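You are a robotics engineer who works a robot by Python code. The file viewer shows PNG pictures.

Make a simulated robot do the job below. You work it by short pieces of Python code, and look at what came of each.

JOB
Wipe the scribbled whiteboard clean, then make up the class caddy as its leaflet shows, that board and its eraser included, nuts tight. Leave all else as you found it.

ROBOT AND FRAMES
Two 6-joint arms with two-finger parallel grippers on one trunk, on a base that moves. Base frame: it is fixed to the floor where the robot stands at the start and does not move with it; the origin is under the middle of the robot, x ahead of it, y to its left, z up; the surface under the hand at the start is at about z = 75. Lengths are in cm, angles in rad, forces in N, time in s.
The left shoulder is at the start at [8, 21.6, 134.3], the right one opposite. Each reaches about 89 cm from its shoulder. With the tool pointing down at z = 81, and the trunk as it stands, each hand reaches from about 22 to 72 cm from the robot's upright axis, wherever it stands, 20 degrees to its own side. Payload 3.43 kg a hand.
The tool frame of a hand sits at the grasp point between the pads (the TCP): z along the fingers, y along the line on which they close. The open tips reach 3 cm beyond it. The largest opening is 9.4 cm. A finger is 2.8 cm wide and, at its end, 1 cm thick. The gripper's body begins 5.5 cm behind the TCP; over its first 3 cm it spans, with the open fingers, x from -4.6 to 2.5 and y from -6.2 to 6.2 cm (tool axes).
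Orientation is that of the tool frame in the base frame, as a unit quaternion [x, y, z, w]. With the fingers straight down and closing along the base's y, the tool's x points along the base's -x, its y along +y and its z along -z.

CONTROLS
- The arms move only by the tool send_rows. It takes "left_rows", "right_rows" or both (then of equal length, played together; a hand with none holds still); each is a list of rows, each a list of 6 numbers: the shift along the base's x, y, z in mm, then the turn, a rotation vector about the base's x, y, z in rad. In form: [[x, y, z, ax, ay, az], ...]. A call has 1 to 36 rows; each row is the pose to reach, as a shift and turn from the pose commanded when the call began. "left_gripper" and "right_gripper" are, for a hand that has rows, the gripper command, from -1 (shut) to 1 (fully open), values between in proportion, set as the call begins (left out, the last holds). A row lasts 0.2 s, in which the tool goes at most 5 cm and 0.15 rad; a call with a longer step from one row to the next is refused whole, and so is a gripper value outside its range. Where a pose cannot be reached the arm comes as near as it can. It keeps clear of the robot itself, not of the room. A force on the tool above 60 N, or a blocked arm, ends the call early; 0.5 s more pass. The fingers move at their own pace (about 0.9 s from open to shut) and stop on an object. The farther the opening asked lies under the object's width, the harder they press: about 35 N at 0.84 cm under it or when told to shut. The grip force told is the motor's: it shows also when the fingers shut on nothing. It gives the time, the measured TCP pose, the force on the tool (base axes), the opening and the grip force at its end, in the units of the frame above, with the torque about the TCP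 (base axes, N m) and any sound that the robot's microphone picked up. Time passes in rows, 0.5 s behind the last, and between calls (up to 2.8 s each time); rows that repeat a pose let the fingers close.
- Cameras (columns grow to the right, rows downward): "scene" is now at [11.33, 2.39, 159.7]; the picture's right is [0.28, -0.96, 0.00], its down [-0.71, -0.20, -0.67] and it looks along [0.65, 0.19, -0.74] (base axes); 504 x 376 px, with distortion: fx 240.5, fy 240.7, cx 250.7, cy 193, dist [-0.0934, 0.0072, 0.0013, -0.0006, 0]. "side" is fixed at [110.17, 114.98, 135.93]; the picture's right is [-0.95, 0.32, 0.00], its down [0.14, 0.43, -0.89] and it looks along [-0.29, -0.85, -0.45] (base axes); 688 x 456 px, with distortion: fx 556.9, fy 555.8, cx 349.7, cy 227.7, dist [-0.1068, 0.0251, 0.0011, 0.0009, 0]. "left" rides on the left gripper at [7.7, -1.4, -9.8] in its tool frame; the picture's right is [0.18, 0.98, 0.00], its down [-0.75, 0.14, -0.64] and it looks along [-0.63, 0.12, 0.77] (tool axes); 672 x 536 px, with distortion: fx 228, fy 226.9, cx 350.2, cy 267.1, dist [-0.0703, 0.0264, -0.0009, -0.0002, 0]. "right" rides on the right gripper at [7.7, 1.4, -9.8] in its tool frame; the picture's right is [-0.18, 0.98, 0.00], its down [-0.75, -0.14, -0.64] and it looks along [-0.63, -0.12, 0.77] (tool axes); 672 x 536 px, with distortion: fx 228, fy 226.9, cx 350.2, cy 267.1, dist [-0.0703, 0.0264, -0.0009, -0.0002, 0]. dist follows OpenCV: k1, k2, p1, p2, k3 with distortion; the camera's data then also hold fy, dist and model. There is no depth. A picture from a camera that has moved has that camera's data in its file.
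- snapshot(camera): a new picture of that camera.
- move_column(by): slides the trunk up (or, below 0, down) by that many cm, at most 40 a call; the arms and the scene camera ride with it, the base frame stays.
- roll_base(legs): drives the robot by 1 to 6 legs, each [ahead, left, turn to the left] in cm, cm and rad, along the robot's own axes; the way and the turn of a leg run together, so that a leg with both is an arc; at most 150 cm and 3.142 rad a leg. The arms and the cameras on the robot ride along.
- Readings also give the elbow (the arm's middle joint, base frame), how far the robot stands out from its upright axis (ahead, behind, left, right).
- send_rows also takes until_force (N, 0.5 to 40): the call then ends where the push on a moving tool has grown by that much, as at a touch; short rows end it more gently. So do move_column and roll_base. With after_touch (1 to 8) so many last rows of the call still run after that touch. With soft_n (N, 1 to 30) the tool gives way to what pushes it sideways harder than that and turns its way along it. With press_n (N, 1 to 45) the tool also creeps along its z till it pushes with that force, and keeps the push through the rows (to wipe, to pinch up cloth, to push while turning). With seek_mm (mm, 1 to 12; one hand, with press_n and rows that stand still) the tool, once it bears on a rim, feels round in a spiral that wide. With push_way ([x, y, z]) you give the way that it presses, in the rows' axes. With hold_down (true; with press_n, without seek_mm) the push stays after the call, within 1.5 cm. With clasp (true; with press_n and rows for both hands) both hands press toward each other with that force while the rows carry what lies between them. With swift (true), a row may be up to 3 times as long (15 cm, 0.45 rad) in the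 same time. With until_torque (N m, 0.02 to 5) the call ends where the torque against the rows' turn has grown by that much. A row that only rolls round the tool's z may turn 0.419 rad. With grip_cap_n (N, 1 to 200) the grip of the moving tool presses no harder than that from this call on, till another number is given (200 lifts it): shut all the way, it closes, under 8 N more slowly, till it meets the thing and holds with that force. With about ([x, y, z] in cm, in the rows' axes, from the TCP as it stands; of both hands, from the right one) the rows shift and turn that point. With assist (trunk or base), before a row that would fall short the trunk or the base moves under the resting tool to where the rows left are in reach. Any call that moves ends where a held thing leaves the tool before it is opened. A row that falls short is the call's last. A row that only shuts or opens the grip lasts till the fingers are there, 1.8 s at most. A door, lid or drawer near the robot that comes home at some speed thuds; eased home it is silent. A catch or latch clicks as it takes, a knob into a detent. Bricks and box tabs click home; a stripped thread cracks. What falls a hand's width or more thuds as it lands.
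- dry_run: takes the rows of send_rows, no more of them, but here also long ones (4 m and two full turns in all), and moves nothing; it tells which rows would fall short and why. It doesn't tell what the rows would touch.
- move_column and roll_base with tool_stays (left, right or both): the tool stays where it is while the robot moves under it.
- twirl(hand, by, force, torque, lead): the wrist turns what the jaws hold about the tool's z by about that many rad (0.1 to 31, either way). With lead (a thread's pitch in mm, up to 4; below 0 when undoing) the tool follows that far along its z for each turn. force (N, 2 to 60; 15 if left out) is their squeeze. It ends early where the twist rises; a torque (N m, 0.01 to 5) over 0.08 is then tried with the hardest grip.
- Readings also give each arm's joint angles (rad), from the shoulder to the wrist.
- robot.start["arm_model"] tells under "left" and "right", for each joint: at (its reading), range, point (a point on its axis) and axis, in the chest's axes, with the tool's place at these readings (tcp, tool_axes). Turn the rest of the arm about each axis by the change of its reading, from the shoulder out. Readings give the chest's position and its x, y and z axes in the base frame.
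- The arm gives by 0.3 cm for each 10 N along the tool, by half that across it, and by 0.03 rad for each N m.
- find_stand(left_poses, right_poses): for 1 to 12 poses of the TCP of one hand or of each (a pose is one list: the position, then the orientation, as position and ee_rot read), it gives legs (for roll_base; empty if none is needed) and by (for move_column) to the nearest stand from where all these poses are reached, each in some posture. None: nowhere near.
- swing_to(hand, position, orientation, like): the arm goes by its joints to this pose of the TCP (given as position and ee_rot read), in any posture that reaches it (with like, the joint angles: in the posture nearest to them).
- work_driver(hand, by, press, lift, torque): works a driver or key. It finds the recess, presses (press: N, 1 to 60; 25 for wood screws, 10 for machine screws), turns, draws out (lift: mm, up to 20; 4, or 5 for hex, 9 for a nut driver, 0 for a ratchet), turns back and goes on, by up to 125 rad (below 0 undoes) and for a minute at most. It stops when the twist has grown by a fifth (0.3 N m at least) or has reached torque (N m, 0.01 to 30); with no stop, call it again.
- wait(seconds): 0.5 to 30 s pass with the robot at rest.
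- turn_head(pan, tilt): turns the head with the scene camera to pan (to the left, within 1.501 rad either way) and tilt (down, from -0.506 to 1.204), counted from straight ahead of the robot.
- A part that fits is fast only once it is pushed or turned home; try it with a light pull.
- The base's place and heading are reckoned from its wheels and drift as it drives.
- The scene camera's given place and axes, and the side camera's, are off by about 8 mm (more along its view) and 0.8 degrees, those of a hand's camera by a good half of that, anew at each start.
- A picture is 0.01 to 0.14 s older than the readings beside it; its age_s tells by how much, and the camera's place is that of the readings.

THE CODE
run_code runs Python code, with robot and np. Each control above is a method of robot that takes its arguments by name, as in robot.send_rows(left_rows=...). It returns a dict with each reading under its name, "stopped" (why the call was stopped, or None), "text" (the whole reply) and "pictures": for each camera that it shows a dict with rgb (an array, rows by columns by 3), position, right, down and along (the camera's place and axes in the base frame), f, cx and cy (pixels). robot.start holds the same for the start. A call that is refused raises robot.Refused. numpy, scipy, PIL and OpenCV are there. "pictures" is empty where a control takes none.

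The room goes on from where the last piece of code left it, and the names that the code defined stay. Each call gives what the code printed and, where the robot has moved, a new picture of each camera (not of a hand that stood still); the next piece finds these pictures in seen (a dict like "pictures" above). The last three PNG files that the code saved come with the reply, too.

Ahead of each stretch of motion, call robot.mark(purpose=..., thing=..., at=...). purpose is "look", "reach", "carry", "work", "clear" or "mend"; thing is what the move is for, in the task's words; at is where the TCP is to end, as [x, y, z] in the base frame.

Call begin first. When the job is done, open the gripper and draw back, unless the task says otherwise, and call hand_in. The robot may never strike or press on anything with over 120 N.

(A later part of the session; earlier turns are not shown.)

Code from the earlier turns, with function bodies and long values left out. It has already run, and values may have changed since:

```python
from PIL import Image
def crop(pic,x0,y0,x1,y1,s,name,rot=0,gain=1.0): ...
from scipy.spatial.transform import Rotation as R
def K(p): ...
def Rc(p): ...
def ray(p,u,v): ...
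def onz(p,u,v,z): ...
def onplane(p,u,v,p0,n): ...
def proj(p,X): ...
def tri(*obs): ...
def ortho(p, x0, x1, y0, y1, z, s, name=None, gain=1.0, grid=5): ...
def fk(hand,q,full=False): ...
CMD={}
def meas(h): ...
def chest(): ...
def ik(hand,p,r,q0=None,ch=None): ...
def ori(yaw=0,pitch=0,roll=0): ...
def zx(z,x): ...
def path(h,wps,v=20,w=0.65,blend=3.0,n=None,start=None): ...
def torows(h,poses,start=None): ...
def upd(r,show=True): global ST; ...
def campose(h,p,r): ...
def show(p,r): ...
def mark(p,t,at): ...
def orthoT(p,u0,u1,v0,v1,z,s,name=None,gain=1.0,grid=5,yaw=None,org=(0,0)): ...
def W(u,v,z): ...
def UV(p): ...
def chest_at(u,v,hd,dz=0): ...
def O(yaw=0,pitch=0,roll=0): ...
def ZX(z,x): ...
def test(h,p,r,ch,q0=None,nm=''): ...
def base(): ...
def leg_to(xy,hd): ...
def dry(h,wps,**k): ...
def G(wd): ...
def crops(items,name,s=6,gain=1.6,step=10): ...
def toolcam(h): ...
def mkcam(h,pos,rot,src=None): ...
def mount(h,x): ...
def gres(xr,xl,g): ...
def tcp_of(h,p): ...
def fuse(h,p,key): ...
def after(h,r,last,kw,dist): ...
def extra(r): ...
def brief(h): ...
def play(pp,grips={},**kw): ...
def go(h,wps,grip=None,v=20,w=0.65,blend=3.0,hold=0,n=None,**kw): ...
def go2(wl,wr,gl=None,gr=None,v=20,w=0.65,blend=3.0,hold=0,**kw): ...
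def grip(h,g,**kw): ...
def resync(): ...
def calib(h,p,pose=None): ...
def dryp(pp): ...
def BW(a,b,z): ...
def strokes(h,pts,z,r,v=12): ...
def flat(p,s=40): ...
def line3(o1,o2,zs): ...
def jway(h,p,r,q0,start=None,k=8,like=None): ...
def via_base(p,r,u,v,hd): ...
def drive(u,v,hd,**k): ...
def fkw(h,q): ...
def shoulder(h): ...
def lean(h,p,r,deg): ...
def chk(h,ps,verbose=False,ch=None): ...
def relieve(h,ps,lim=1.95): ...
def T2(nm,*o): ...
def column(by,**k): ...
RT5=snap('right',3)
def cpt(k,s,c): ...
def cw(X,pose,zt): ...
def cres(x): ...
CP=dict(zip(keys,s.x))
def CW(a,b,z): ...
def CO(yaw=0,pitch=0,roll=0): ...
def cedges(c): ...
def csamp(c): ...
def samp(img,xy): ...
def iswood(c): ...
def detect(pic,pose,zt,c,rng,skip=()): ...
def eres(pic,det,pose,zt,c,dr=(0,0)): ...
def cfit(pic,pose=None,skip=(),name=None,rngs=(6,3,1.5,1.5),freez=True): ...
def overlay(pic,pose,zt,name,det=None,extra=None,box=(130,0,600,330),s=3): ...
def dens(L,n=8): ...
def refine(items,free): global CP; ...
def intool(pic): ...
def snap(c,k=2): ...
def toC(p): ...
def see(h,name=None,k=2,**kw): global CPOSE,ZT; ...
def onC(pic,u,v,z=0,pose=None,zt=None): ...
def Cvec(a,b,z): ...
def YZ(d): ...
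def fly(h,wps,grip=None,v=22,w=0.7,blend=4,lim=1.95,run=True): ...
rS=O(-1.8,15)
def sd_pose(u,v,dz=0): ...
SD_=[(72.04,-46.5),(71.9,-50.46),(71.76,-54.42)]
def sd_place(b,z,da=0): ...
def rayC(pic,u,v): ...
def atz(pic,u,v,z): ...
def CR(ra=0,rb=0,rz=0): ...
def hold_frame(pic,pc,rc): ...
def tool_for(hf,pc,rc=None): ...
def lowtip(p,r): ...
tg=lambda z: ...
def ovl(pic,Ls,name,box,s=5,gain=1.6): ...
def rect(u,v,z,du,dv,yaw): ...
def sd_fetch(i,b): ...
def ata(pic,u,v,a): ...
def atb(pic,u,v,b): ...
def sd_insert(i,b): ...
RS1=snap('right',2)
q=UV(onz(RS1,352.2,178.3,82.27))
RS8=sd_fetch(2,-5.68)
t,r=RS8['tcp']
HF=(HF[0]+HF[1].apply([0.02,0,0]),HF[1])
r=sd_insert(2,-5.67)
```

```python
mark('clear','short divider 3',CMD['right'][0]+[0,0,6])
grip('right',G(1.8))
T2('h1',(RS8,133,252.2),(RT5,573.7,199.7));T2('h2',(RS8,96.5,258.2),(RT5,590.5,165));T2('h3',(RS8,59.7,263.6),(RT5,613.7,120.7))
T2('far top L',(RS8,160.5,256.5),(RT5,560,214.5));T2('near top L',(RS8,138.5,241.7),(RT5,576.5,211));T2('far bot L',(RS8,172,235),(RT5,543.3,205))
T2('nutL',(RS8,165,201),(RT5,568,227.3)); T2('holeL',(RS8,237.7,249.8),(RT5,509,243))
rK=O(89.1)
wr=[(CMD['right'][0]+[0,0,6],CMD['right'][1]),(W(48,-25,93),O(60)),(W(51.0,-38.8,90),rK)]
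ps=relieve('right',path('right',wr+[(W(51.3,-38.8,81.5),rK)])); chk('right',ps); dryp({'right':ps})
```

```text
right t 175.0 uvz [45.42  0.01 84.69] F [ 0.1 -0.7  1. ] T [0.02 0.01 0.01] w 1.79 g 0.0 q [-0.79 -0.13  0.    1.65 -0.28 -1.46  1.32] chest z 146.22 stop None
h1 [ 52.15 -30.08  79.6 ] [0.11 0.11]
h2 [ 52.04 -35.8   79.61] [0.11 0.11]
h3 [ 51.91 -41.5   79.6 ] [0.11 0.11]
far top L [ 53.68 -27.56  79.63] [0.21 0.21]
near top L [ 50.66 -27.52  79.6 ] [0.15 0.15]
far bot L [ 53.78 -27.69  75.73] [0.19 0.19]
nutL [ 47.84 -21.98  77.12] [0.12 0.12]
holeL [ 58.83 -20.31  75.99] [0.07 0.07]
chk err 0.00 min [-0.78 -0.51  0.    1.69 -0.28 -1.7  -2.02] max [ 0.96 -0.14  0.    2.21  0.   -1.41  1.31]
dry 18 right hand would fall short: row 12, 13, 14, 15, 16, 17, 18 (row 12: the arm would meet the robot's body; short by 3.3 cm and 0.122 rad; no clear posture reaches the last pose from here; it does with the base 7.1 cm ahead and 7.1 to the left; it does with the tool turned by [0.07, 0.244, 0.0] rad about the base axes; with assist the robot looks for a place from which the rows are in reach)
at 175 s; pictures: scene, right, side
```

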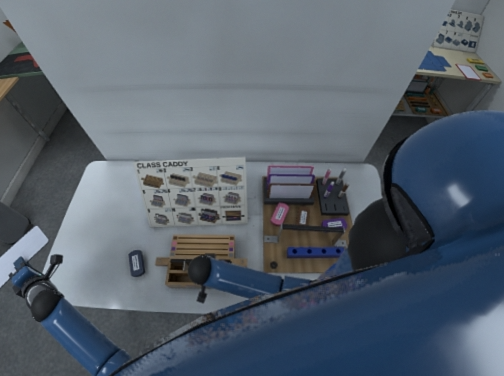

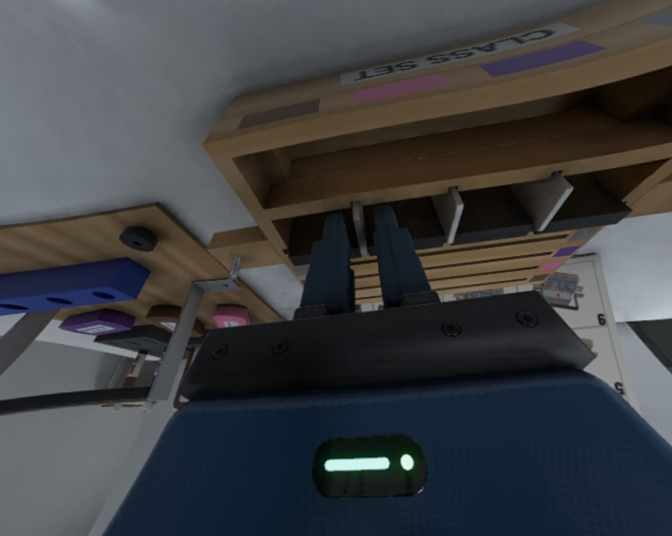

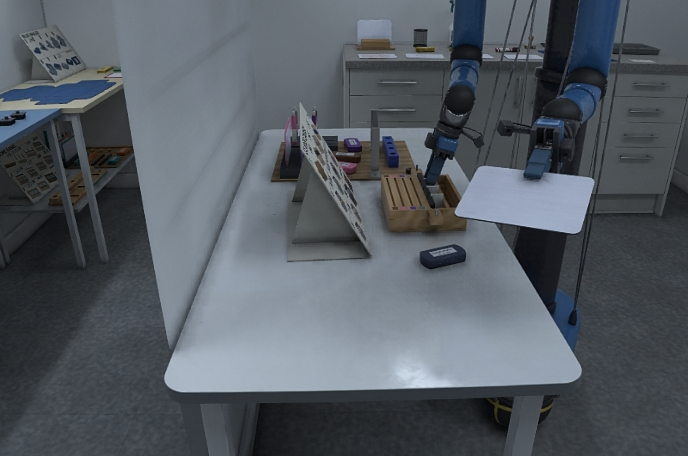

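```python
for pit in(15,22,30):
    rK=O(88.7,pit); tip=W(51.3,-38.7,78.5); pk=tip-rK.apply([0,0,3])
    wr=[(CMD['right'][0]+[0,0,6],CMD['right'][1]),(W(53,-20,96),O(50,10)),(W(52,-40,95),rK),(pk+[0,0,6],rK),(pk,rK)]
    ps=relieve('right',path('right',wr)); print(pit); chk('right',ps); dryp({'right':ps})
for pit in(-15,-25):
    rK=O(88.7,pit); tip=W(51.3,-38.7,78.5); pk=tip-rK.apply([0,0,3])
    wr=[(CMD['right'][0]+[0,0,6],CMD['right'][1]),(W(50,-20,96),O(50,0)),(pk+[0,0,8],rK),(pk,rK)]
    ps=relieve('right',path('right',wr)); print(pit); chk('right',ps); dryp({'right':ps})
```

```text
lean [0. 0. 0. 0. 0. 0. 0. 0. 0. 0. 0. 0. 0. 0. 2. 0. 0. 0. 0. 0.]
15
chk err 0.00 min [-0.78 -0.43  0.    1.64 -0.28 -1.93 -2.24] max [ 1.16 -0.14  0.    2.25  0.24 -1.48  1.31]
dry 20 right hand would fall short: row 11, 12, 13, 14, 15, 16, 17, 18, 19, 20 (row 11: the arm would meet the robot's body; short by 1.0 cm and 0.035 rad; no clear posture reaches the last pose from here; it does with the base 7.1 cm ahead and 7.1 to the left; it does with the tool turned by [-0.122, 0.227, 0.052] rad about the base axes; with assist the robot looks for a place from which the rows are in reach)
lean [0. 0. 0. 0. 0. 0. 0. 0. 0. 0. 0. 0. 0. 2. 4. 3. 1. 0. 0. 0.]
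22
chk err 0.00 min [-0.78 -0.43  0.    1.56 -0.28 -1.94 -2.32] max [ 1.24 -0.14  0.    2.25  0.34 -1.48  1.31]
dry 20 right hand would fall short: row 11, 12, 13, 14, 15, 16, 17, 18, 19, 20 (row 11: the arm would meet the robot's body; short by 1.6 cm and 0.052 rad; another posture of the arm reaches the last pose; with assist the robot looks for a place from which the rows are in reach)
lean [0. 0. 0. 0. 0. 0. 0. 0. 0. 0. 0. 1. 3. 6. 9. 9. 6. 3. 1. 0.]
30
chk err 0.00 min [-0.78 -0.44  0.    1.45 -0.28 -1.95 -2.39] max [ 1.33 -0.11  0.    2.25  0.45 -1.48  1.31]
dry 20 right hand would fall short: row 11, 12, 13, 14, 15, 16, 17, 18, 19, 20 (row 11: the arm would meet the robot's body; short by 2.5 cm and 0.105 rad; another posture of the arm reaches the last pose; with assist the robot looks for a place from which the rows are in reach)
-15
chk err 0.00 min [-0.78 -0.42  0.    1.68 -0.28 -1.83 -1.72] max [ 0.68 -0.14  0.    2.23 -0.   -1.34  1.31]
dry 19 right hand would fall short: row 14, 15, 16, 17, 18, 19 (row 14: the arm would meet the robot's body; short by 3.2 cm and 0.122 rad; no clear posture reaches the last pose from here; it does with the base 0.0 cm ahead and 10.0 to the left; it does with the tool turned by [-0.244, 0.07, 0.0] rad about the base axes; with assist the robot looks for a place from which the rows are in reach)
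-25
chk err 0.00 min [-0.78 -0.41  0.    1.68 -0.45 -1.85 -1.52] max [ 0.5  -0.14  0.    2.23 -0.01 -1.36  1.31]
dry 19 right hand would fall short: row 15, 16, 17, 18, 19 (row 15: the arm would meet the robot's body; short by 1.5 cm and 0.07 rad; no clear posture reaches the last pose from here; it does with the base 0.0 cm ahead and 10.0 to the left; it does with the tool turned by [-0.227, -0.105, 0.07] rad about the base axes; with assist the robot looks for a place from which the rows are in reach)
at 175 s; pictures: scene, side
```

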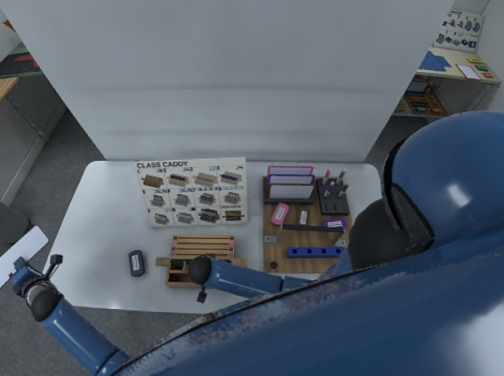

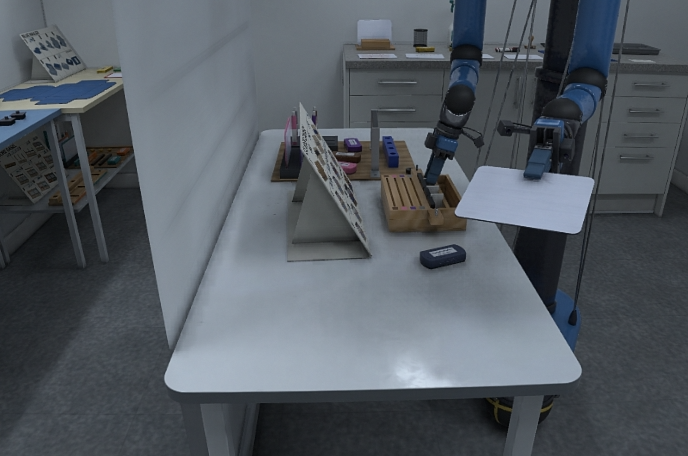

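```python
def probe(h,p,r,u,v,hd,dz=0,like=None):
    "dry-run the pose as it would be from another stand and trunk height (dz from now)"
    p2,r2=via_base(np.array(p)-[0,0,dz],r,u,v,hd)
    qa,_=ik(h,*CMD[h]); qb,e=ik(h,p2,r2,like if like is not None else qa)
    if e>.05: return 'IK %.1f'%e
    mid=np.array([0.3,0.3,0,1.3,0,-1.5,qb[6]]) if h=='right' else np.array([0.2,0.2,0,1.4,0,-1.5,qb[6]])
    Q=[qa+(mid-qa)*s for s in np.linspace(0,1,13)[1:]]+[mid+(qb-mid)*s for s in np.linspace(0,1,13)[1:]]
    t=robot.dry_run(**{h+'_rows':torows(h,[fkw(h,q) for q in Q])})['text']
    return 'ok '+str(qb.round(2)) if t.startswith('every') else 'NO '+t[t.find('row'):][:130]
keysP={'rack':(W(51.3,-38.7,81.5),O(89)),'rack up':(W(50,-38.7,90),O(89)),'handle':(W(57.6,-36,91.3),O(85)),'nutL':(W(47.9,-22,79.2),O(20)),'nutL up':(W(47.9,-22,88),O(20)),'studL':(W(48.9,21,85),O(60)),'pink':(W(85.3,-31,90.6),O(88))}
for st in((13.8,-13.6,10),(11.5,-12,18),(12,-10,12)):
    print(st)
    for k,(p,r) in keysP.items(): print('  ',k,probe('right',p,r,*st,dz=-4,like=[0,0.2,0,1.4,0,-1.6,-1]))
```

```text
(13.8, -13.6, 10)
   rack ok [ 0.39 -0.24  0.    1.8   0.   -1.56 -1.76]
   rack up ok [ 0.4  -0.28  0.    2.1   0.   -1.82 -1.78]
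   handle ok [ 0.26 -0.08  0.    1.95  0.   -1.87 -1.57]
   nutL ok [-0.28 -0.27  0.    1.75  0.   -1.48  0.11]
   nutL up ok [-0.28 -0.29  0.    2.04  0.   -1.75  0.11]
   studL IK 0.9
   pink ok [ 0.14  0.84  0.    0.53  0.   -1.37 -1.5 ]
(11.5, -12, 18)
   rack ok [ 0.65 -0.23  0.    1.79  0.   -1.56 -1.89]
   rack up ok [ 0.67 -0.26  0.    2.08  0.   -1.82 -1.91]
   handle ok [ 0.51 -0.07  0.    1.95  0.   -1.87 -1.68]
   nutL ok [-0.02 -0.31  0.    1.78  0.   -1.47 -0.01]
   nutL up ok [-0.02 -0.33  0.    2.07  0.   -1.74 -0.01]
   studL ok [-0.83  0.68  0.    0.65  0.   -1.34  0.09]
   pink ok [ 0.34  0.82  0.    0.58  0.   -1.4  -1.56]
(12, -10, 12)
   rack ok [ 0.55 -0.18  0.    1.75  0.   -1.56 -1.89]
   rack up ok [ 0.57 -0.22  0.    2.04  0.   -1.83 -1.91]
   handle ok [ 0.41 -0.03  0.    1.9   0.   -1.87 -1.69]
   nutL ok [-0.08 -0.28  0.    1.76  0.   -1.48 -0.06]
   nutL up ok [-0.08 -0.3   0.    2.05  0.   -1.75 -0.06]
   studL ok [-0.9   0.69  0.    0.64  0.   -1.33  0.07]
   pink IK 0.1
at 175 s; pictures: scene, side
```

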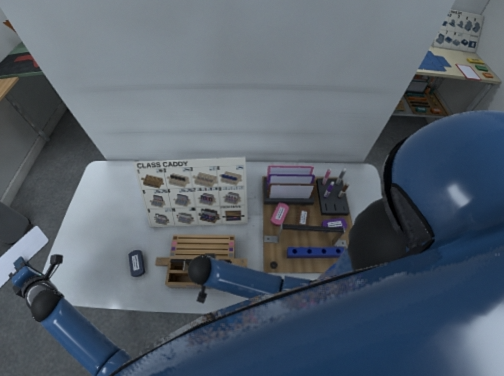

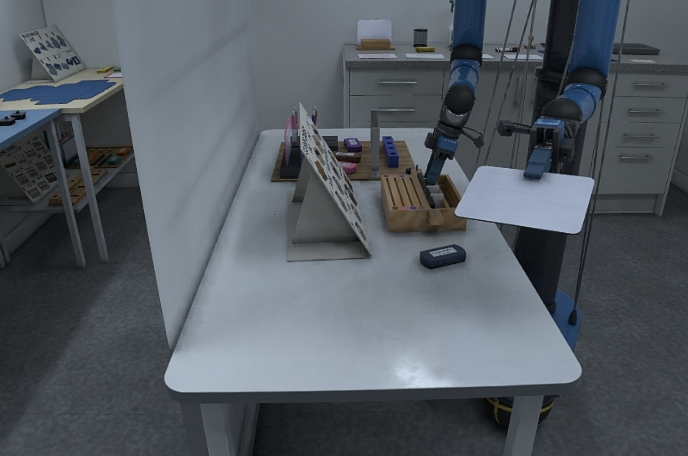

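```python
for st in((13.7,-12,17),(14.2,-12,14)):
    print(st)
    for k,(p,r) in keysP.items(): print('  ',k,probe('right',p,r,*st,dz=0,like=[0,0.2,0,1.4,0,-1.6,-1]))
    print('   board over slot',probe('right',W(51.2,5.6,96.5),O(88.5),*st,like=[-.5,0.2,0,1.4,0,-1.6,-.5]))
    print('   left board',probe('left',W(51.2,5.6,96.5),O(-91.5),*st,like=[-.5,0.2,0,1.4,0,-1.6,-1]))
```

```text
(13.7, -12, 17)
   rack ok [ 0.65 -0.26  0.    1.68  0.   -1.43 -1.9 ]
   rack up NO row 24 (row 24: the arm would meet the robot's body; short by 2.1 cm and 0.035 rad; no clear posture reaches the last pose from he
   handle ok [ 0.5  -0.14  0.    1.88  0.   -1.75 -1.68]
   nutL ok [-0.08 -0.33  0.    1.66  0.   -1.33  0.03]
   nutL up ok [-0.08 -0.38  0.    1.98  0.   -1.6   0.03]
   studL IK 0.2
   pink ok [ 0.32  0.78  0.    0.52  0.   -1.3  -1.55]
   board over slot ok [-0.69  0.21  0.    1.65  0.   -1.86 -0.56]
   left board NO row 12, 13, 14, 15, 16, 17, 18, 19, 20, 21, 22, 23, 24 (row 12: joint 6 at its end (1 is at the shoulder); short by 1.0 cm and 3.1
(14.2, -12, 14)
   rack ok [ 0.57 -0.25  0.    1.68  0.   -1.43 -1.87]
   rack up NO row 24 (row 24: the arm would meet the robot's body; short by 0.8 cm and 0.017 rad; the last pose is in reach with the trunk moved
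   handle ok [ 0.42 -0.13  0.    1.88  0.   -1.75 -1.66]
   nutL ok [-0.15 -0.31  0.    1.65  0.   -1.34  0.05]
   nutL up ok [-0.15 -0.36  0.    1.97  0.   -1.61  0.05]
   studL IK 0.7
   pink ok [ 0.25  0.82  0.    0.44  0.   -1.26 -1.54]
   board over slot ok [-0.74  0.23  0.    1.61  0.   -1.85 -0.56]
   left board NO row 12, 13, 14, 15, 16, 17, 18, 19, 20, 21, 22, 23, 24 (row 12: joint 6 at its end (1 is at the shoulder); short by 1.0 cm and 3.1
at 175 s; pictures: scene, side
```

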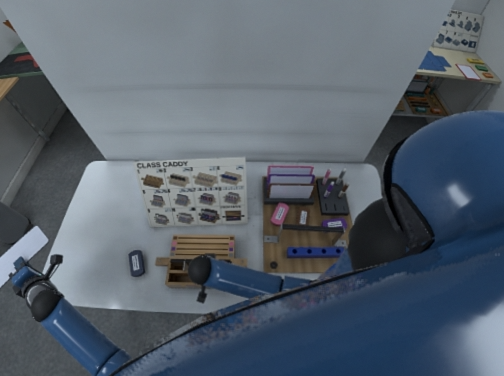

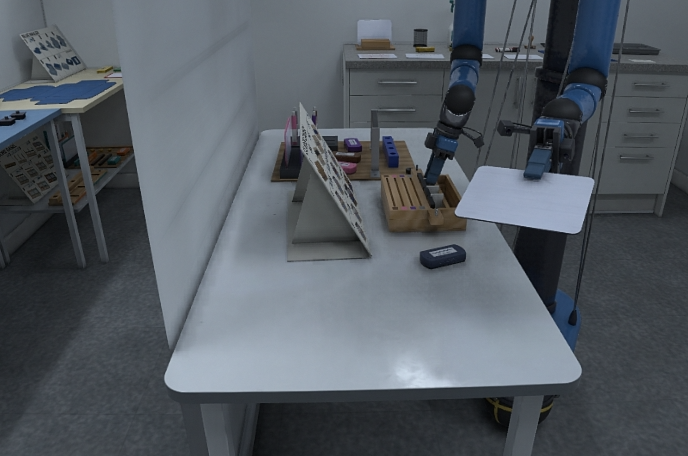

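```python
st=(12.3,-12,16)
for k in('rack','rack up','pink'): print(k,probe('right',*keysP[k],*st,dz=-4,like=[0,0.2,0,1.4,0,-1.6,-1]))
mark('reach','marker rack',W(51.3,-38.7,81.5))
fly('right',[(CMD['right'][0]+[0,0,5],CMD['right'][1]),(W(50,-5,97),O(45,10))])
drive(*st)
column(-4)
RK0=see('right','a.png',skip=('mb',),rngs=(10,6,3,1.5,1.5))
```

```text
rack ok [ 0.6  -0.24  0.    1.79  0.   -1.56 -1.87]
rack up ok [ 0.62 -0.27  0.    2.09  0.   -1.82 -1.89]
pink ok [ 0.29  0.81  0.    0.61  0.   -1.41 -1.55]
dry 9 every row is in reach
right t 177.3 uvz [50.03 -5.09 97.07] F [ 0.5 -0.4  0.2] T [ 0.01 -0.03 -0.03] w 1.79 g 0.1 q [-0.41 -0.22  0.    2.13 -0.02 -1.74  0.11] chest z 146.22 stop None
leg [-0.79  2.04 -0.21] now [ 12.274 -11.596   0.   ] 16.21887338539247 None
left t 178.5 uvz [ 52.02  48.92 104.37] F [ 0.3  0.1 -1.4] T [-0.03  0.04 -0.01] w 0.63 g 35.5 q [ 0.5  -0.05  0.    1.72 -0.02 -0.34  1.52] chest z 146.32 stop None
right t 178.5 uvz [ 49.57 -11.13  97.08] F [-0.5 -0.4  1. ] T [-0.02 -0.01  0.02] w 1.79 g 0.0 q [-0.42 -0.22  0.    2.13 -0.02 -1.74  0.12] chest z 146.32 stop None
left t 179.6 uvz [ 51.99  48.92 100.45] F [-0.5 -0.4  0.1] T [-0.03  0.01 -0.01] w 0.63 g 34.9 q [ 0.5  -0.05  0.    1.72 -0.02 -0.34  1.52] chest z 142.55 stop None
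right t 179.6 uvz [ 49.45 -11.27  93.13] F [ 0.1 -0.1 -0.7] T [ 0.01 -0.02 -0.02] w 1.79 g 0.1 q [-0.42 -0.22  0.    2.13 -0.02 -1.73  0.12] chest z 142.55 stop None
caddy [45.182  5.492 -1.4   80.976 -0.     0.001] n 798 inl 793 med 0.09 sd [0.027 0.016 0.023 0.026]
tcp in caddy [  4.7  -16.56  12.1 ] rot(deg) [ 2.77 -9.78 34.32]
at 180 s; pictures: scene, right, left, side, a.png
```

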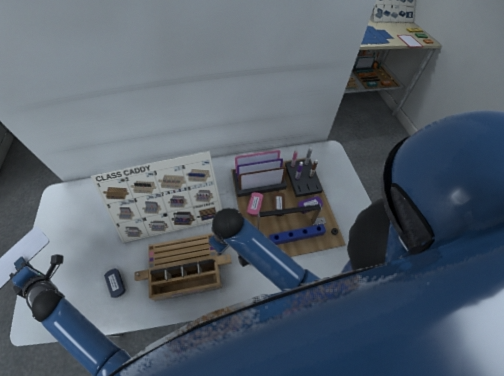

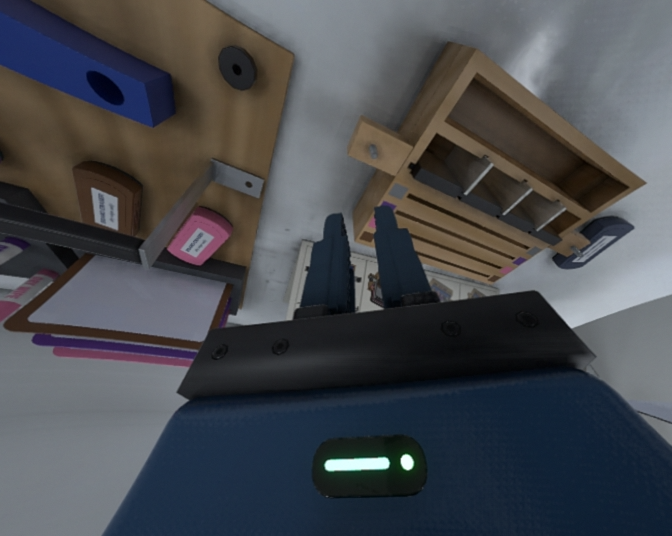

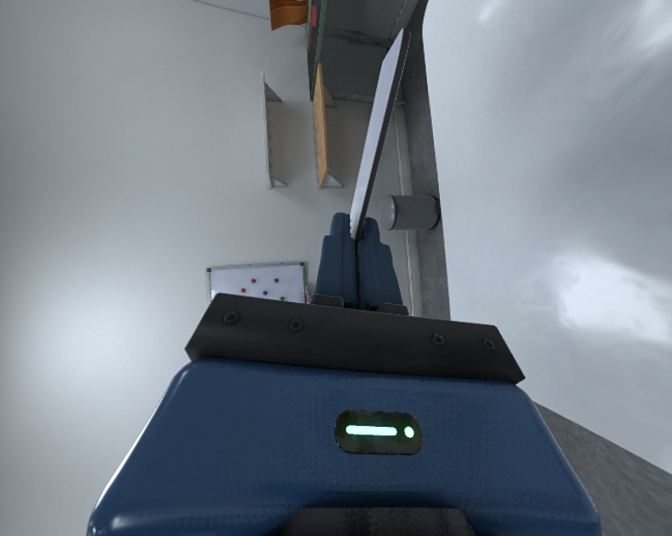

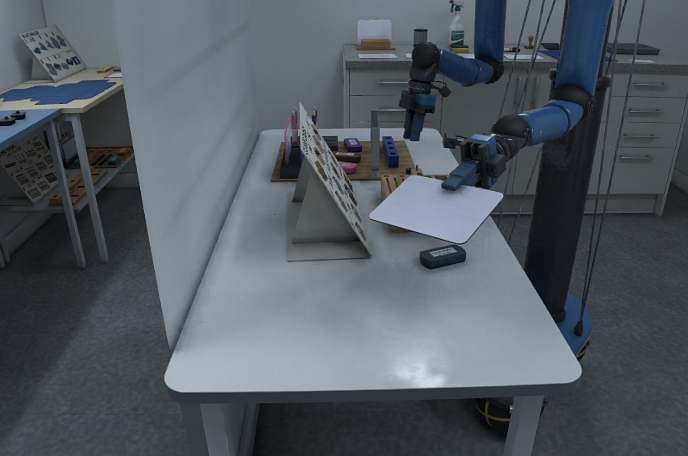

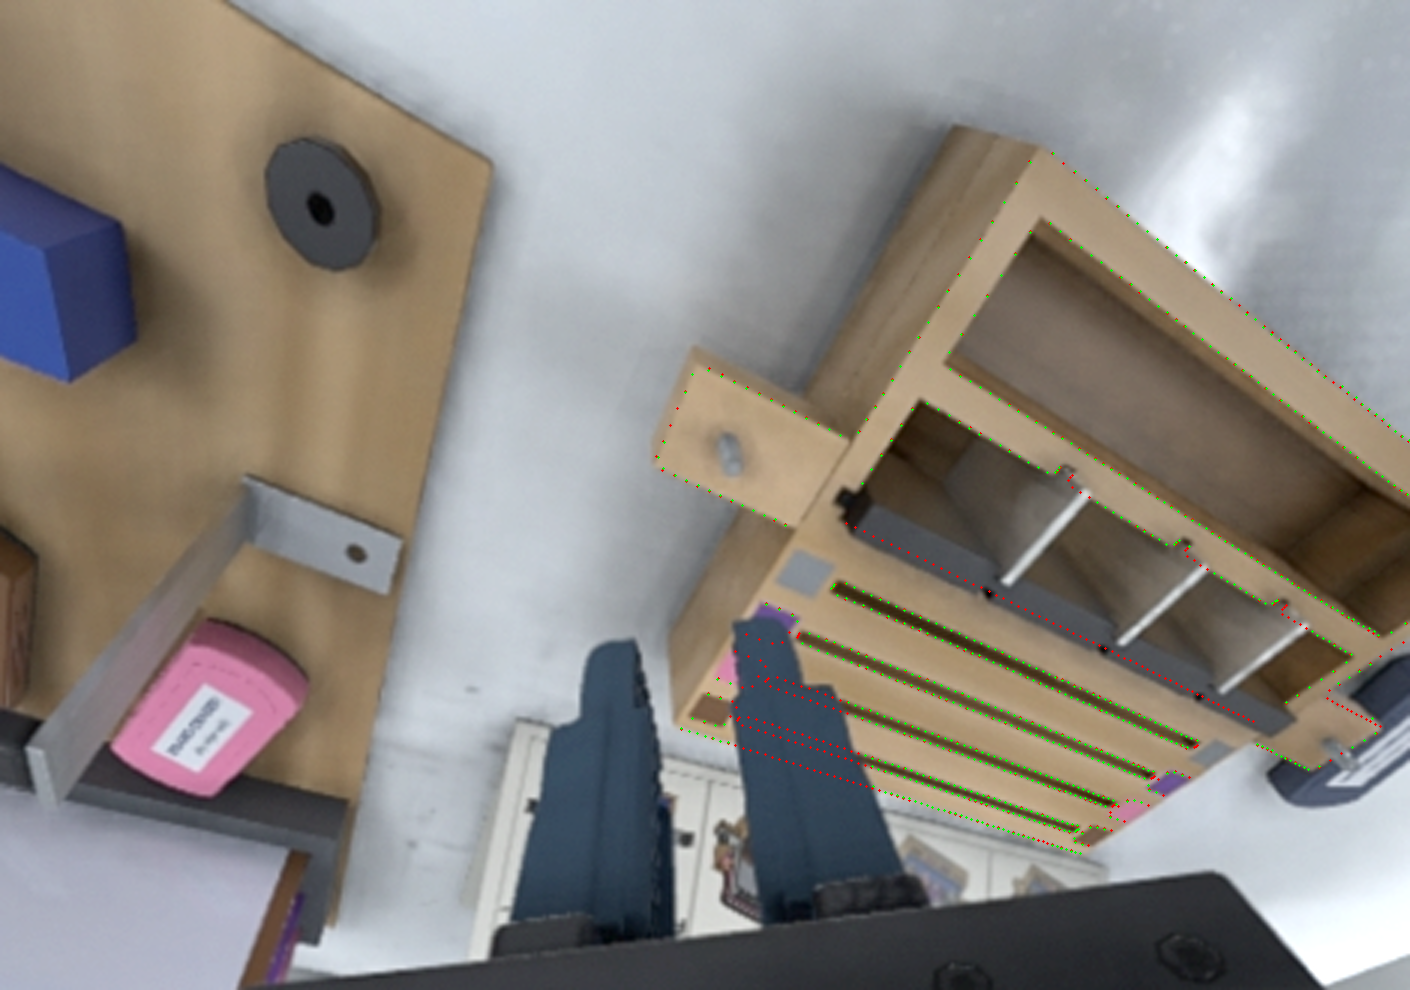

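```python
for b,xs in((-5.68,[(1086,492),(1006,583)]),(0,[(1204,566),(1121,643)]),(5.69,[(1305,626),(1222,691)])):
    print([atb(RK0,130+x/3-.5,y/3-.5,b).round(2) for x,y in xs])
rK=O(88.7)
fly('right',[(W(50.6,-30,91),O(72)),(W(50.9,-38.7,87),rK)],grip=G(5.4))
RK1=snap('right',3)
orthoT(RK1,46,62,-56,-24,79.62,45,'a.png',1.6,1)
```

```text
[array([-0.27, -5.68,  1.33]), array([ 2.94, -5.68,  1.42])]
[array([-0.2 ,  0.  ,  1.29]), array([3.02, 0.  , 1.39])]
[array([-0.23,  5.69,  1.34]), array([2.9 , 5.69, 1.45])]
dry 10 every row is in reach
right t 182.0 uvz [ 50.87 -38.82  87.02] F [ 0.  -0.1  0.2] T [-0.01 -0.01 -0.03] w 5.36 g 0.0 q [ 0.61 -0.26  0.    1.98  0.   -1.72 -1.87] chest z 142.55 stop None
at 182 s; pictures: scene, right, side, a.png
```

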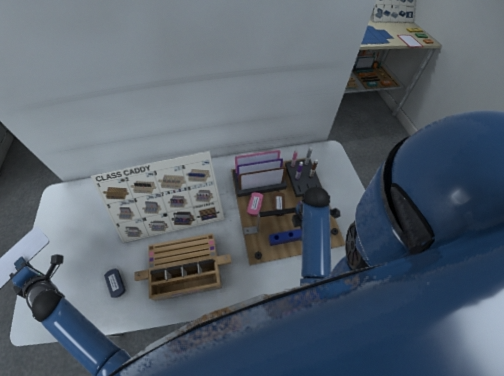

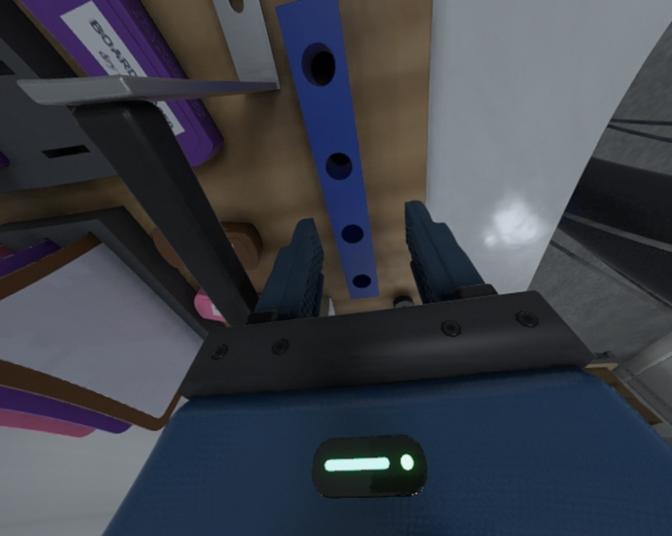

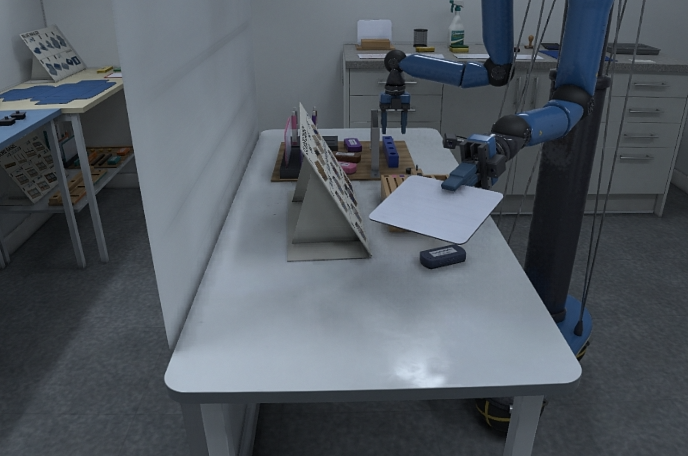

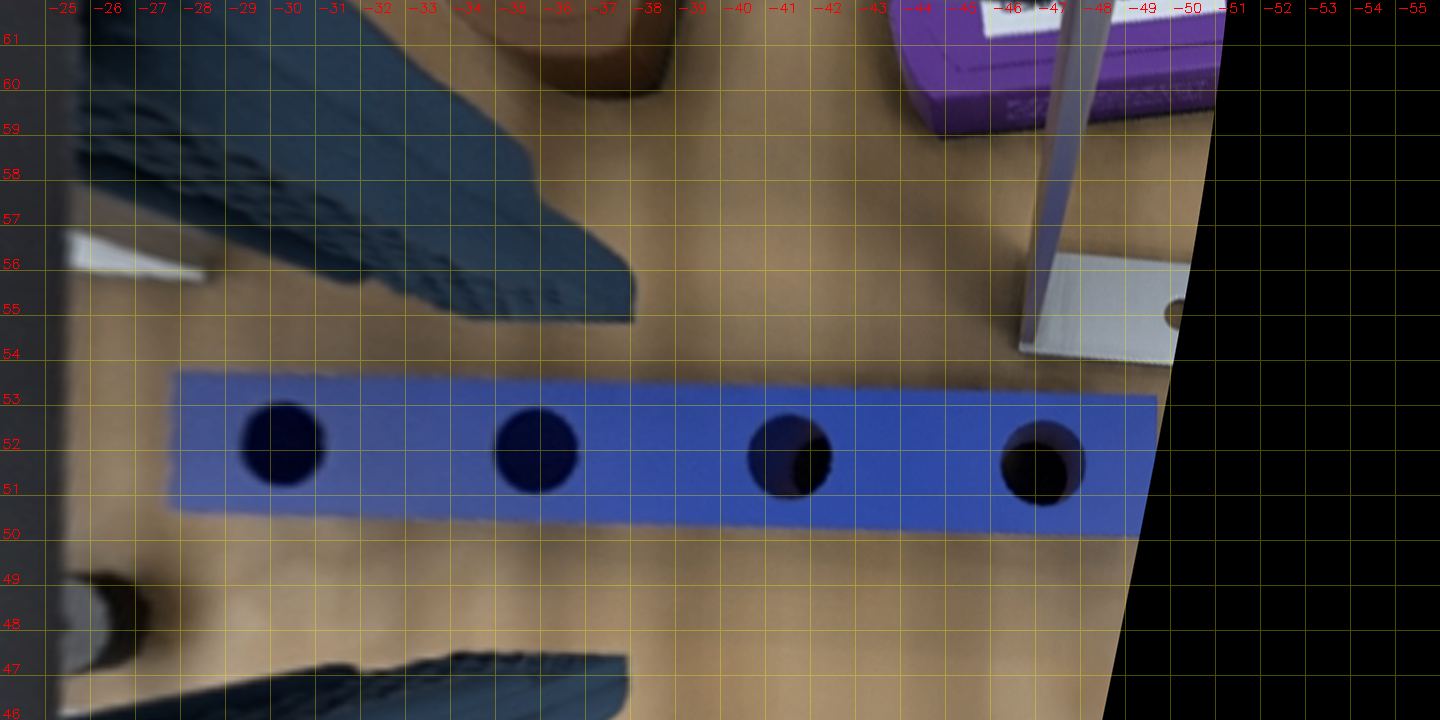

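```python
crops([(RK1,0,60,290,340)],'a.png',4,2.5,10)
for z in(89.8,88.8): print(z,[UV(onz(RK1,*x,z)).round(2) for x in[(122,77),(20,82),(140,101),(160,112),(200,190),(240,268)]])
```

```text
89.8 [array([ 55.17, -47.1 ,  89.8 ]), array([ 57.35, -47.31,  89.8 ]), array([ 55.13, -46.68,  89.8 ]), array([ 54.83, -46.4 ,  89.8 ]), array([ 55.04, -44.44,  89.8 ]), array([ 55.36, -41.39,  89.8 ])]
88.8 [array([ 55.93, -47.28,  88.8 ]), array([ 58.45, -47.51,  88.8 ]), array([ 55.89, -46.79,  88.8 ]), array([ 55.54, -46.47,  88.8 ]), array([ 55.78, -44.21,  88.8 ]), array([ 56.15, -40.69,  88.8 ])]
at 182 s; pictures: a.png
```

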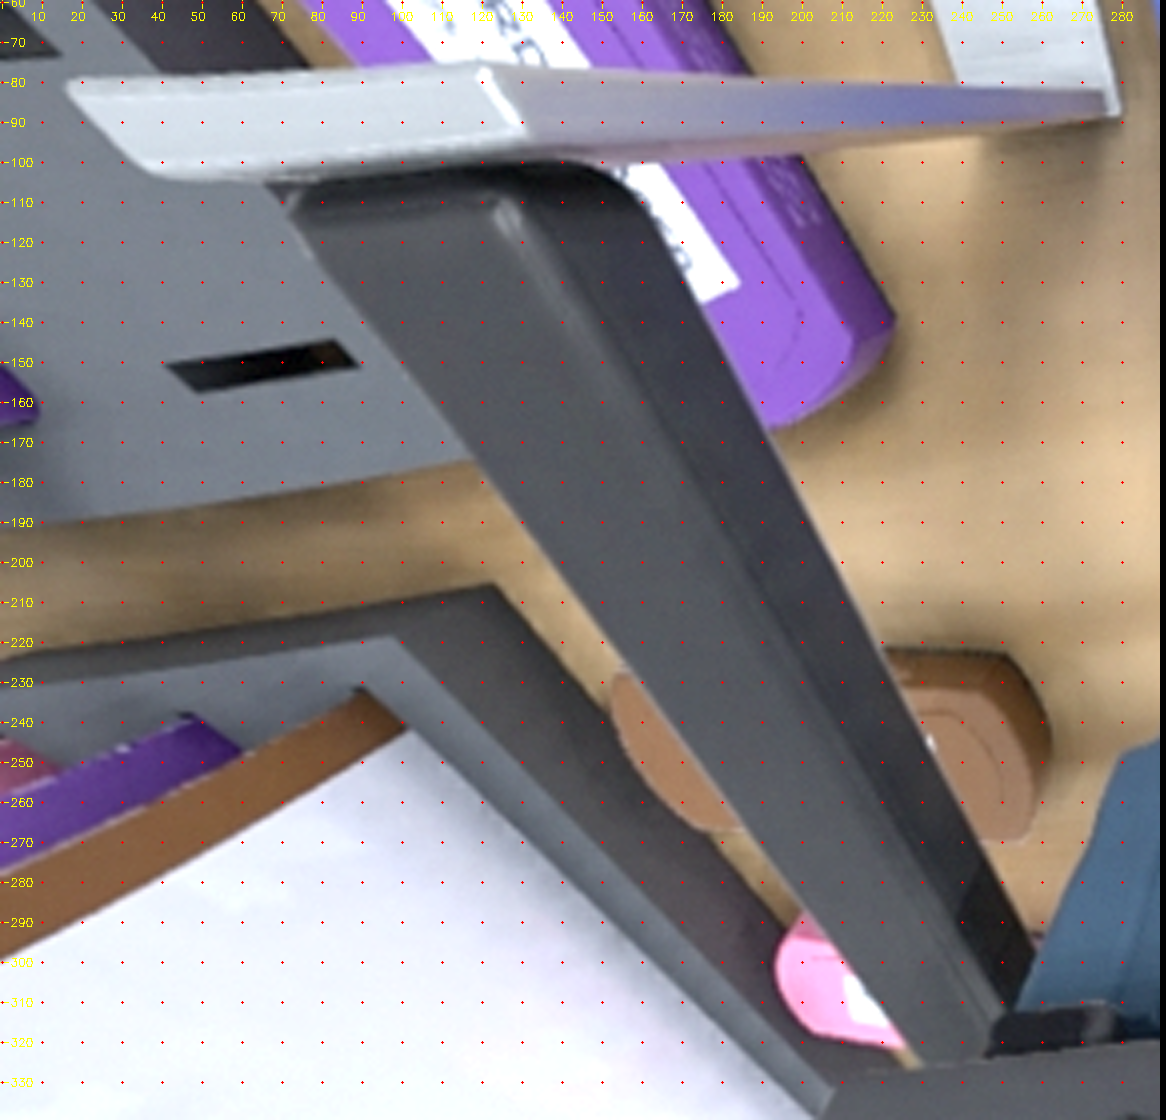

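```python
rK=O(88.5)
r=go('right',[(W(50.9,-38.7,84),rK)],grip=G(5.9),v=4)
r=go('right',[(W(50.9,-38.7,81.1),rK)],v=2.5,until_force=4)
if not r['stopped']: grip('right',-1)
RK2=snap('right',3)
Tt=intool(RK2)
def orthoTool(pic,z,name,box=(-12,12,-4,4),s=60,gain=1.8):
    T=intool(pic); Q=R.from_euler('y',180,degrees=True); d=dict(T); d['position']=Q.apply(T['position'])
    for k in('right','down','along'): d[k]=Q.apply(T[k])
    im=ortho(d,box[0],box[1],box[2],box[3],-z,s,None,gain,1)
    Image.fromarray(im).rotate(90,expand=True).save(name)
orthoTool(RK2,1.6,'a.png')
```

```text
right t 183.5 uvz [ 50.97 -38.71  84.13] F [ 0.2  0.1 -0.6] T [ 0.    0.   -0.04] w 5.86 g 0.1 q [ 0.6  -0.26  0.    1.88  0.   -1.62 -1.86] chest z 142.55 stop None
right t 185.3 uvz [ 50.82 -38.72  81.05] F [-0.3 -0.6  0.5] T [-0.01 -0.    0.03] w 5.86 g 0.1 q [ 0.6  -0.25  0.    1.78  0.   -1.54 -1.87] chest z 142.55 stop None
right t 186.5 uvz [ 50.78 -38.68  81.03] F [0.6 0.4 0.3] T [-0.06 -0.01  0.01] w 3.12 g 34.3 q [ 0.6  -0.25  0.    1.78  0.   -1.54 -1.87] chest z 142.55 stop None
at 187 s; pictures: scene, right, side, a.png
```

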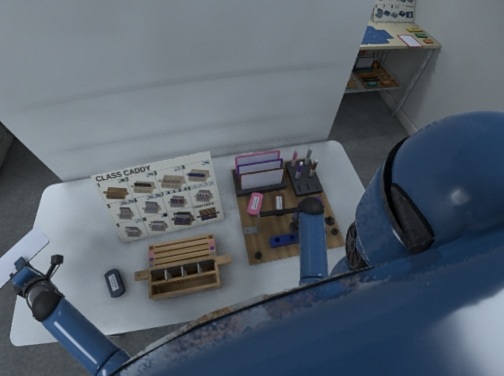

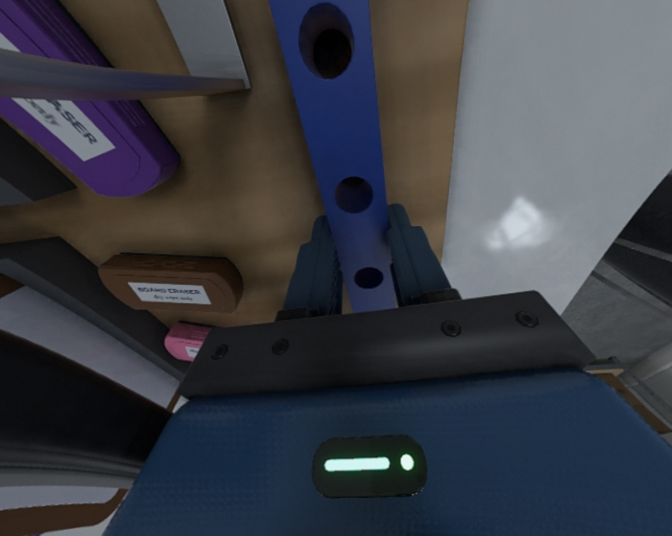

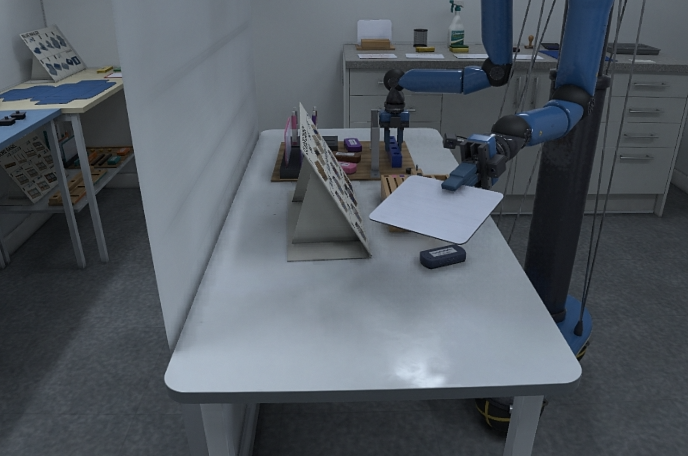

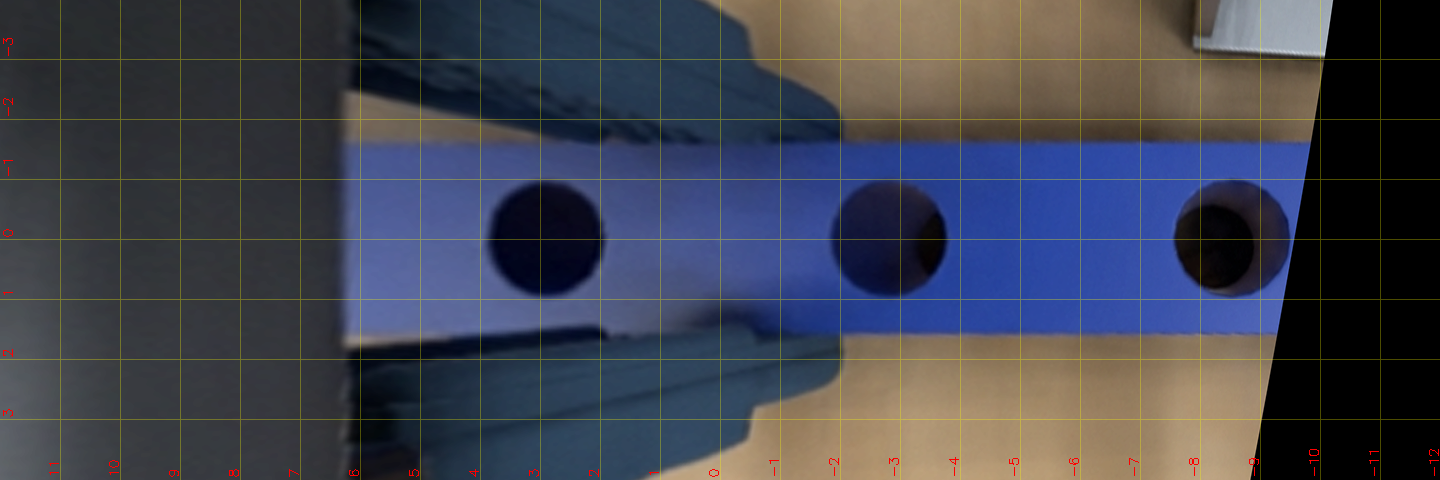

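```python
AF=(CP['ff']+CP['fb'])/2
HK=(np.array([0.0,-0.02,5.25]),CO(90).inv()*CR())
mark('carry','marker rack',tool_for(HK,[AF,0,-2.4])[0])
tg=tool_for(HK,[AF,0,1.8])
fly('right',[(W(50.5,-38.5,86.5),rK),(W(49.8,-33,90.5),rK),(tg[0]+Cvec(0,-4,2.3),tg[1]),tg],v=18,blend=2.5)
RK3=see('right','a.png',skip=('mb',))
```

```text
dry 17 every row is in reach
right t 190.4 uvz [42.45  5.63 88.04] F [ 0.6 -0.3 -1.1] T [-0.01  0.02  0.01] w 3.12 g 35.2 q [-0.86  0.11  0.    1.63  0.   -1.74 -0.4 ] chest z 142.55 stop None
caddy [45.133  5.642 -1.437 80.934  0.001  0.   ] n 492 inl 487 med 0.06 sd [0.019 0.039 0.068 0.048]
tcp in caddy [-2.62 -0.11  7.06] rot(deg) [ 0.04  0.04 89.66]
at 190 s; pictures: scene, right, side, a.png
```

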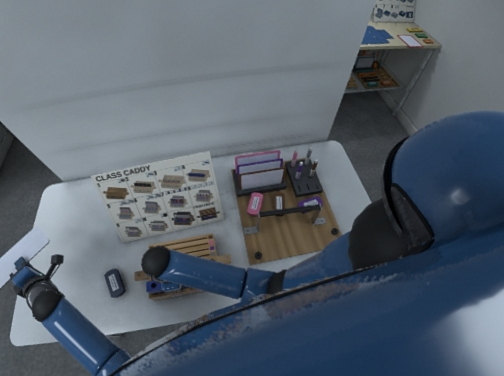

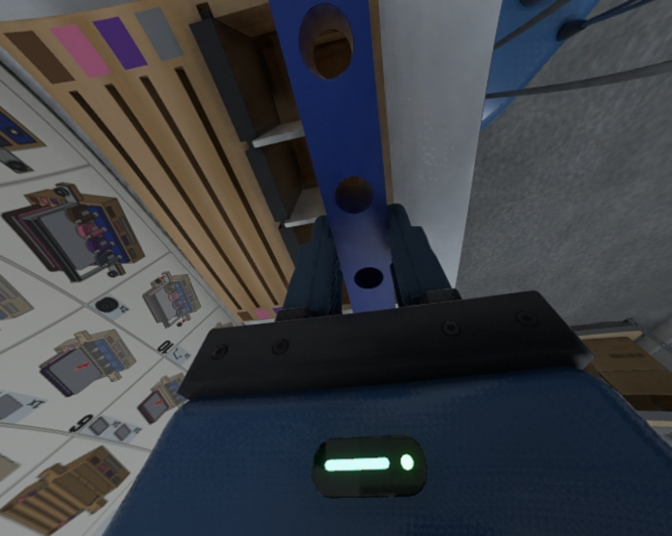

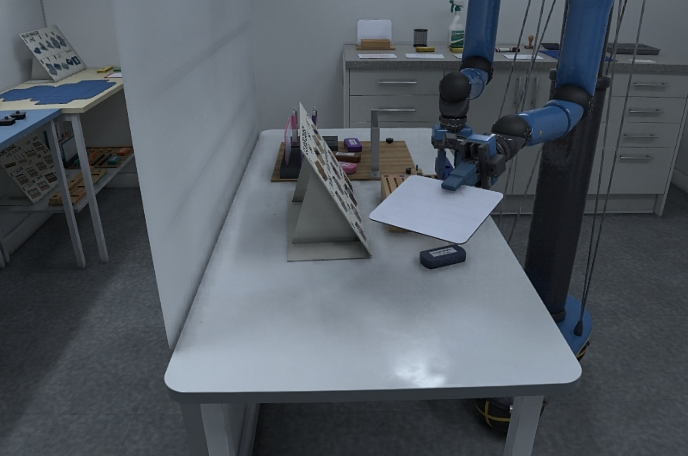

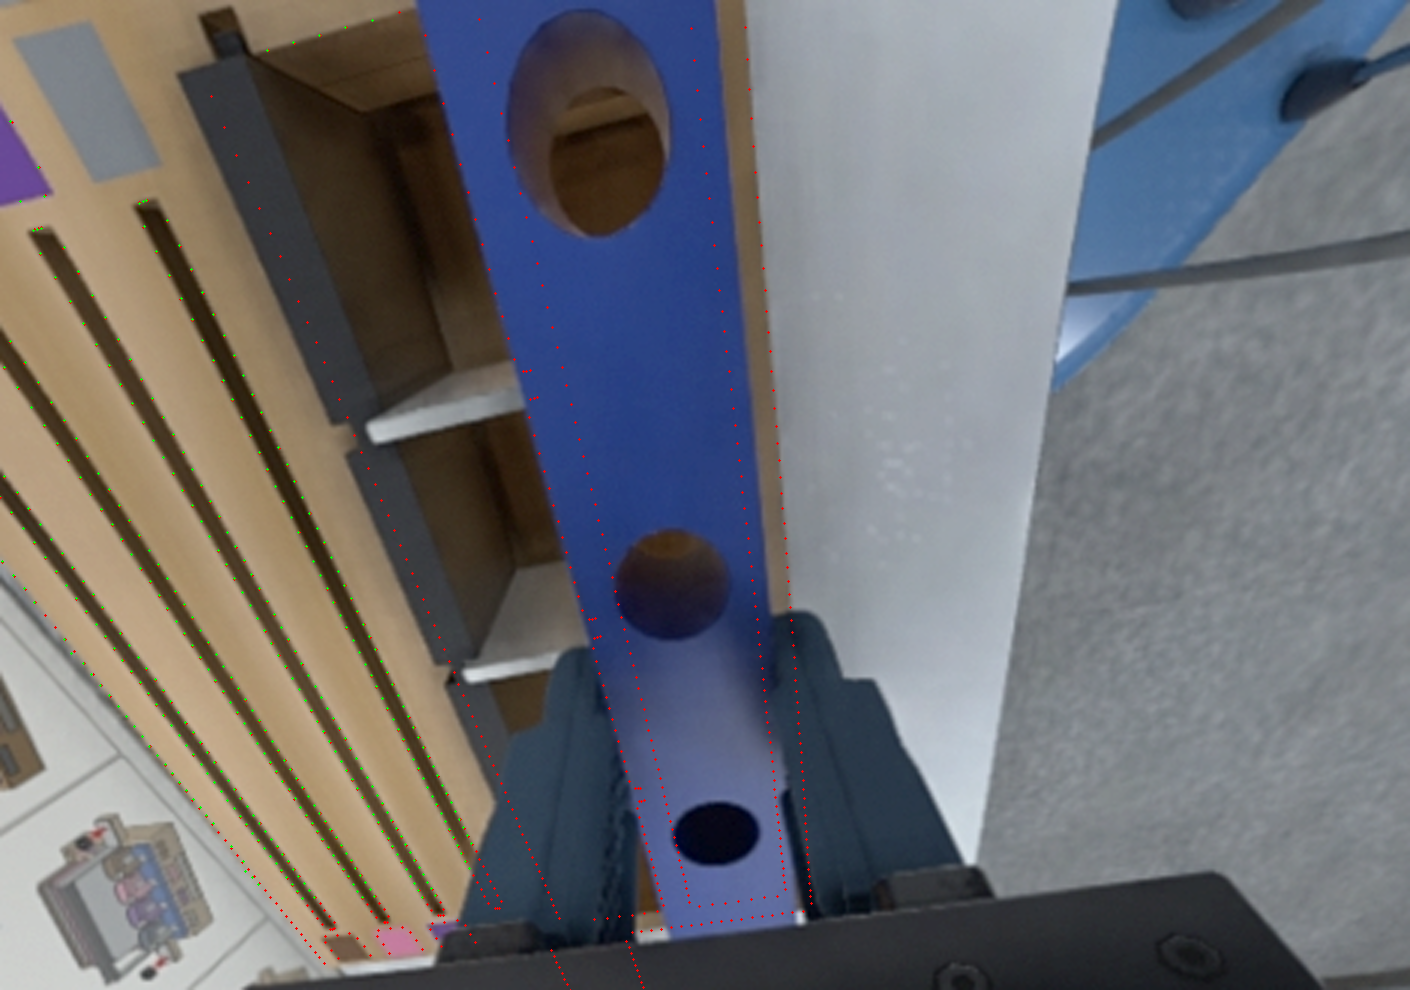

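```python
mark('work','marker rack into the front compartment',tool_for(HK,[AF,0,-2.1])[0])
r=go('right',[tool_for(HK,[AF,0,0.8]),tool_for(HK,[AF,0,-2.1])],v=2.2,blend=0,until_force=5)
RK4=see('right',skip=('mb',))
t,rr=RK4['tcp']; print('part',toC(t+rr.apply(HK[0])))
```

```text
off target by [ 0.081 -0.103  1.586]
right t 192.6 uvz [42.58  5.63 85.67] F [ 0.5 -0.2 -0.6] T [-0.01 -0.    0.01] w 3.12 g 34.8 q [-0.86  0.11  0.    1.55  0.   -1.66 -0.41] chest z 142.42 stop stopped in row 9 (right hand): the force on the tool changed by as much as was asked; the commanded pose now lies on the row's line, as far along as the tool got
  | stopped in row 9 (right hand): the force on the tool changed by as much as was asked; the commanded pose now lies on the row's line, as far along as the tool got
caddy [45.147  5.701 -1.283 80.956  0.    -0.   ] n 421 inl 411 med 0.06 sd [0.014 0.03  0.067 0.03 ]
tcp in caddy [-2.59  0.    4.63] rot(deg) [ 0.05  0.13 90.13]
part [-2.581 -0.004 -0.619]
at 193 s; pictures: scene, right, side
```

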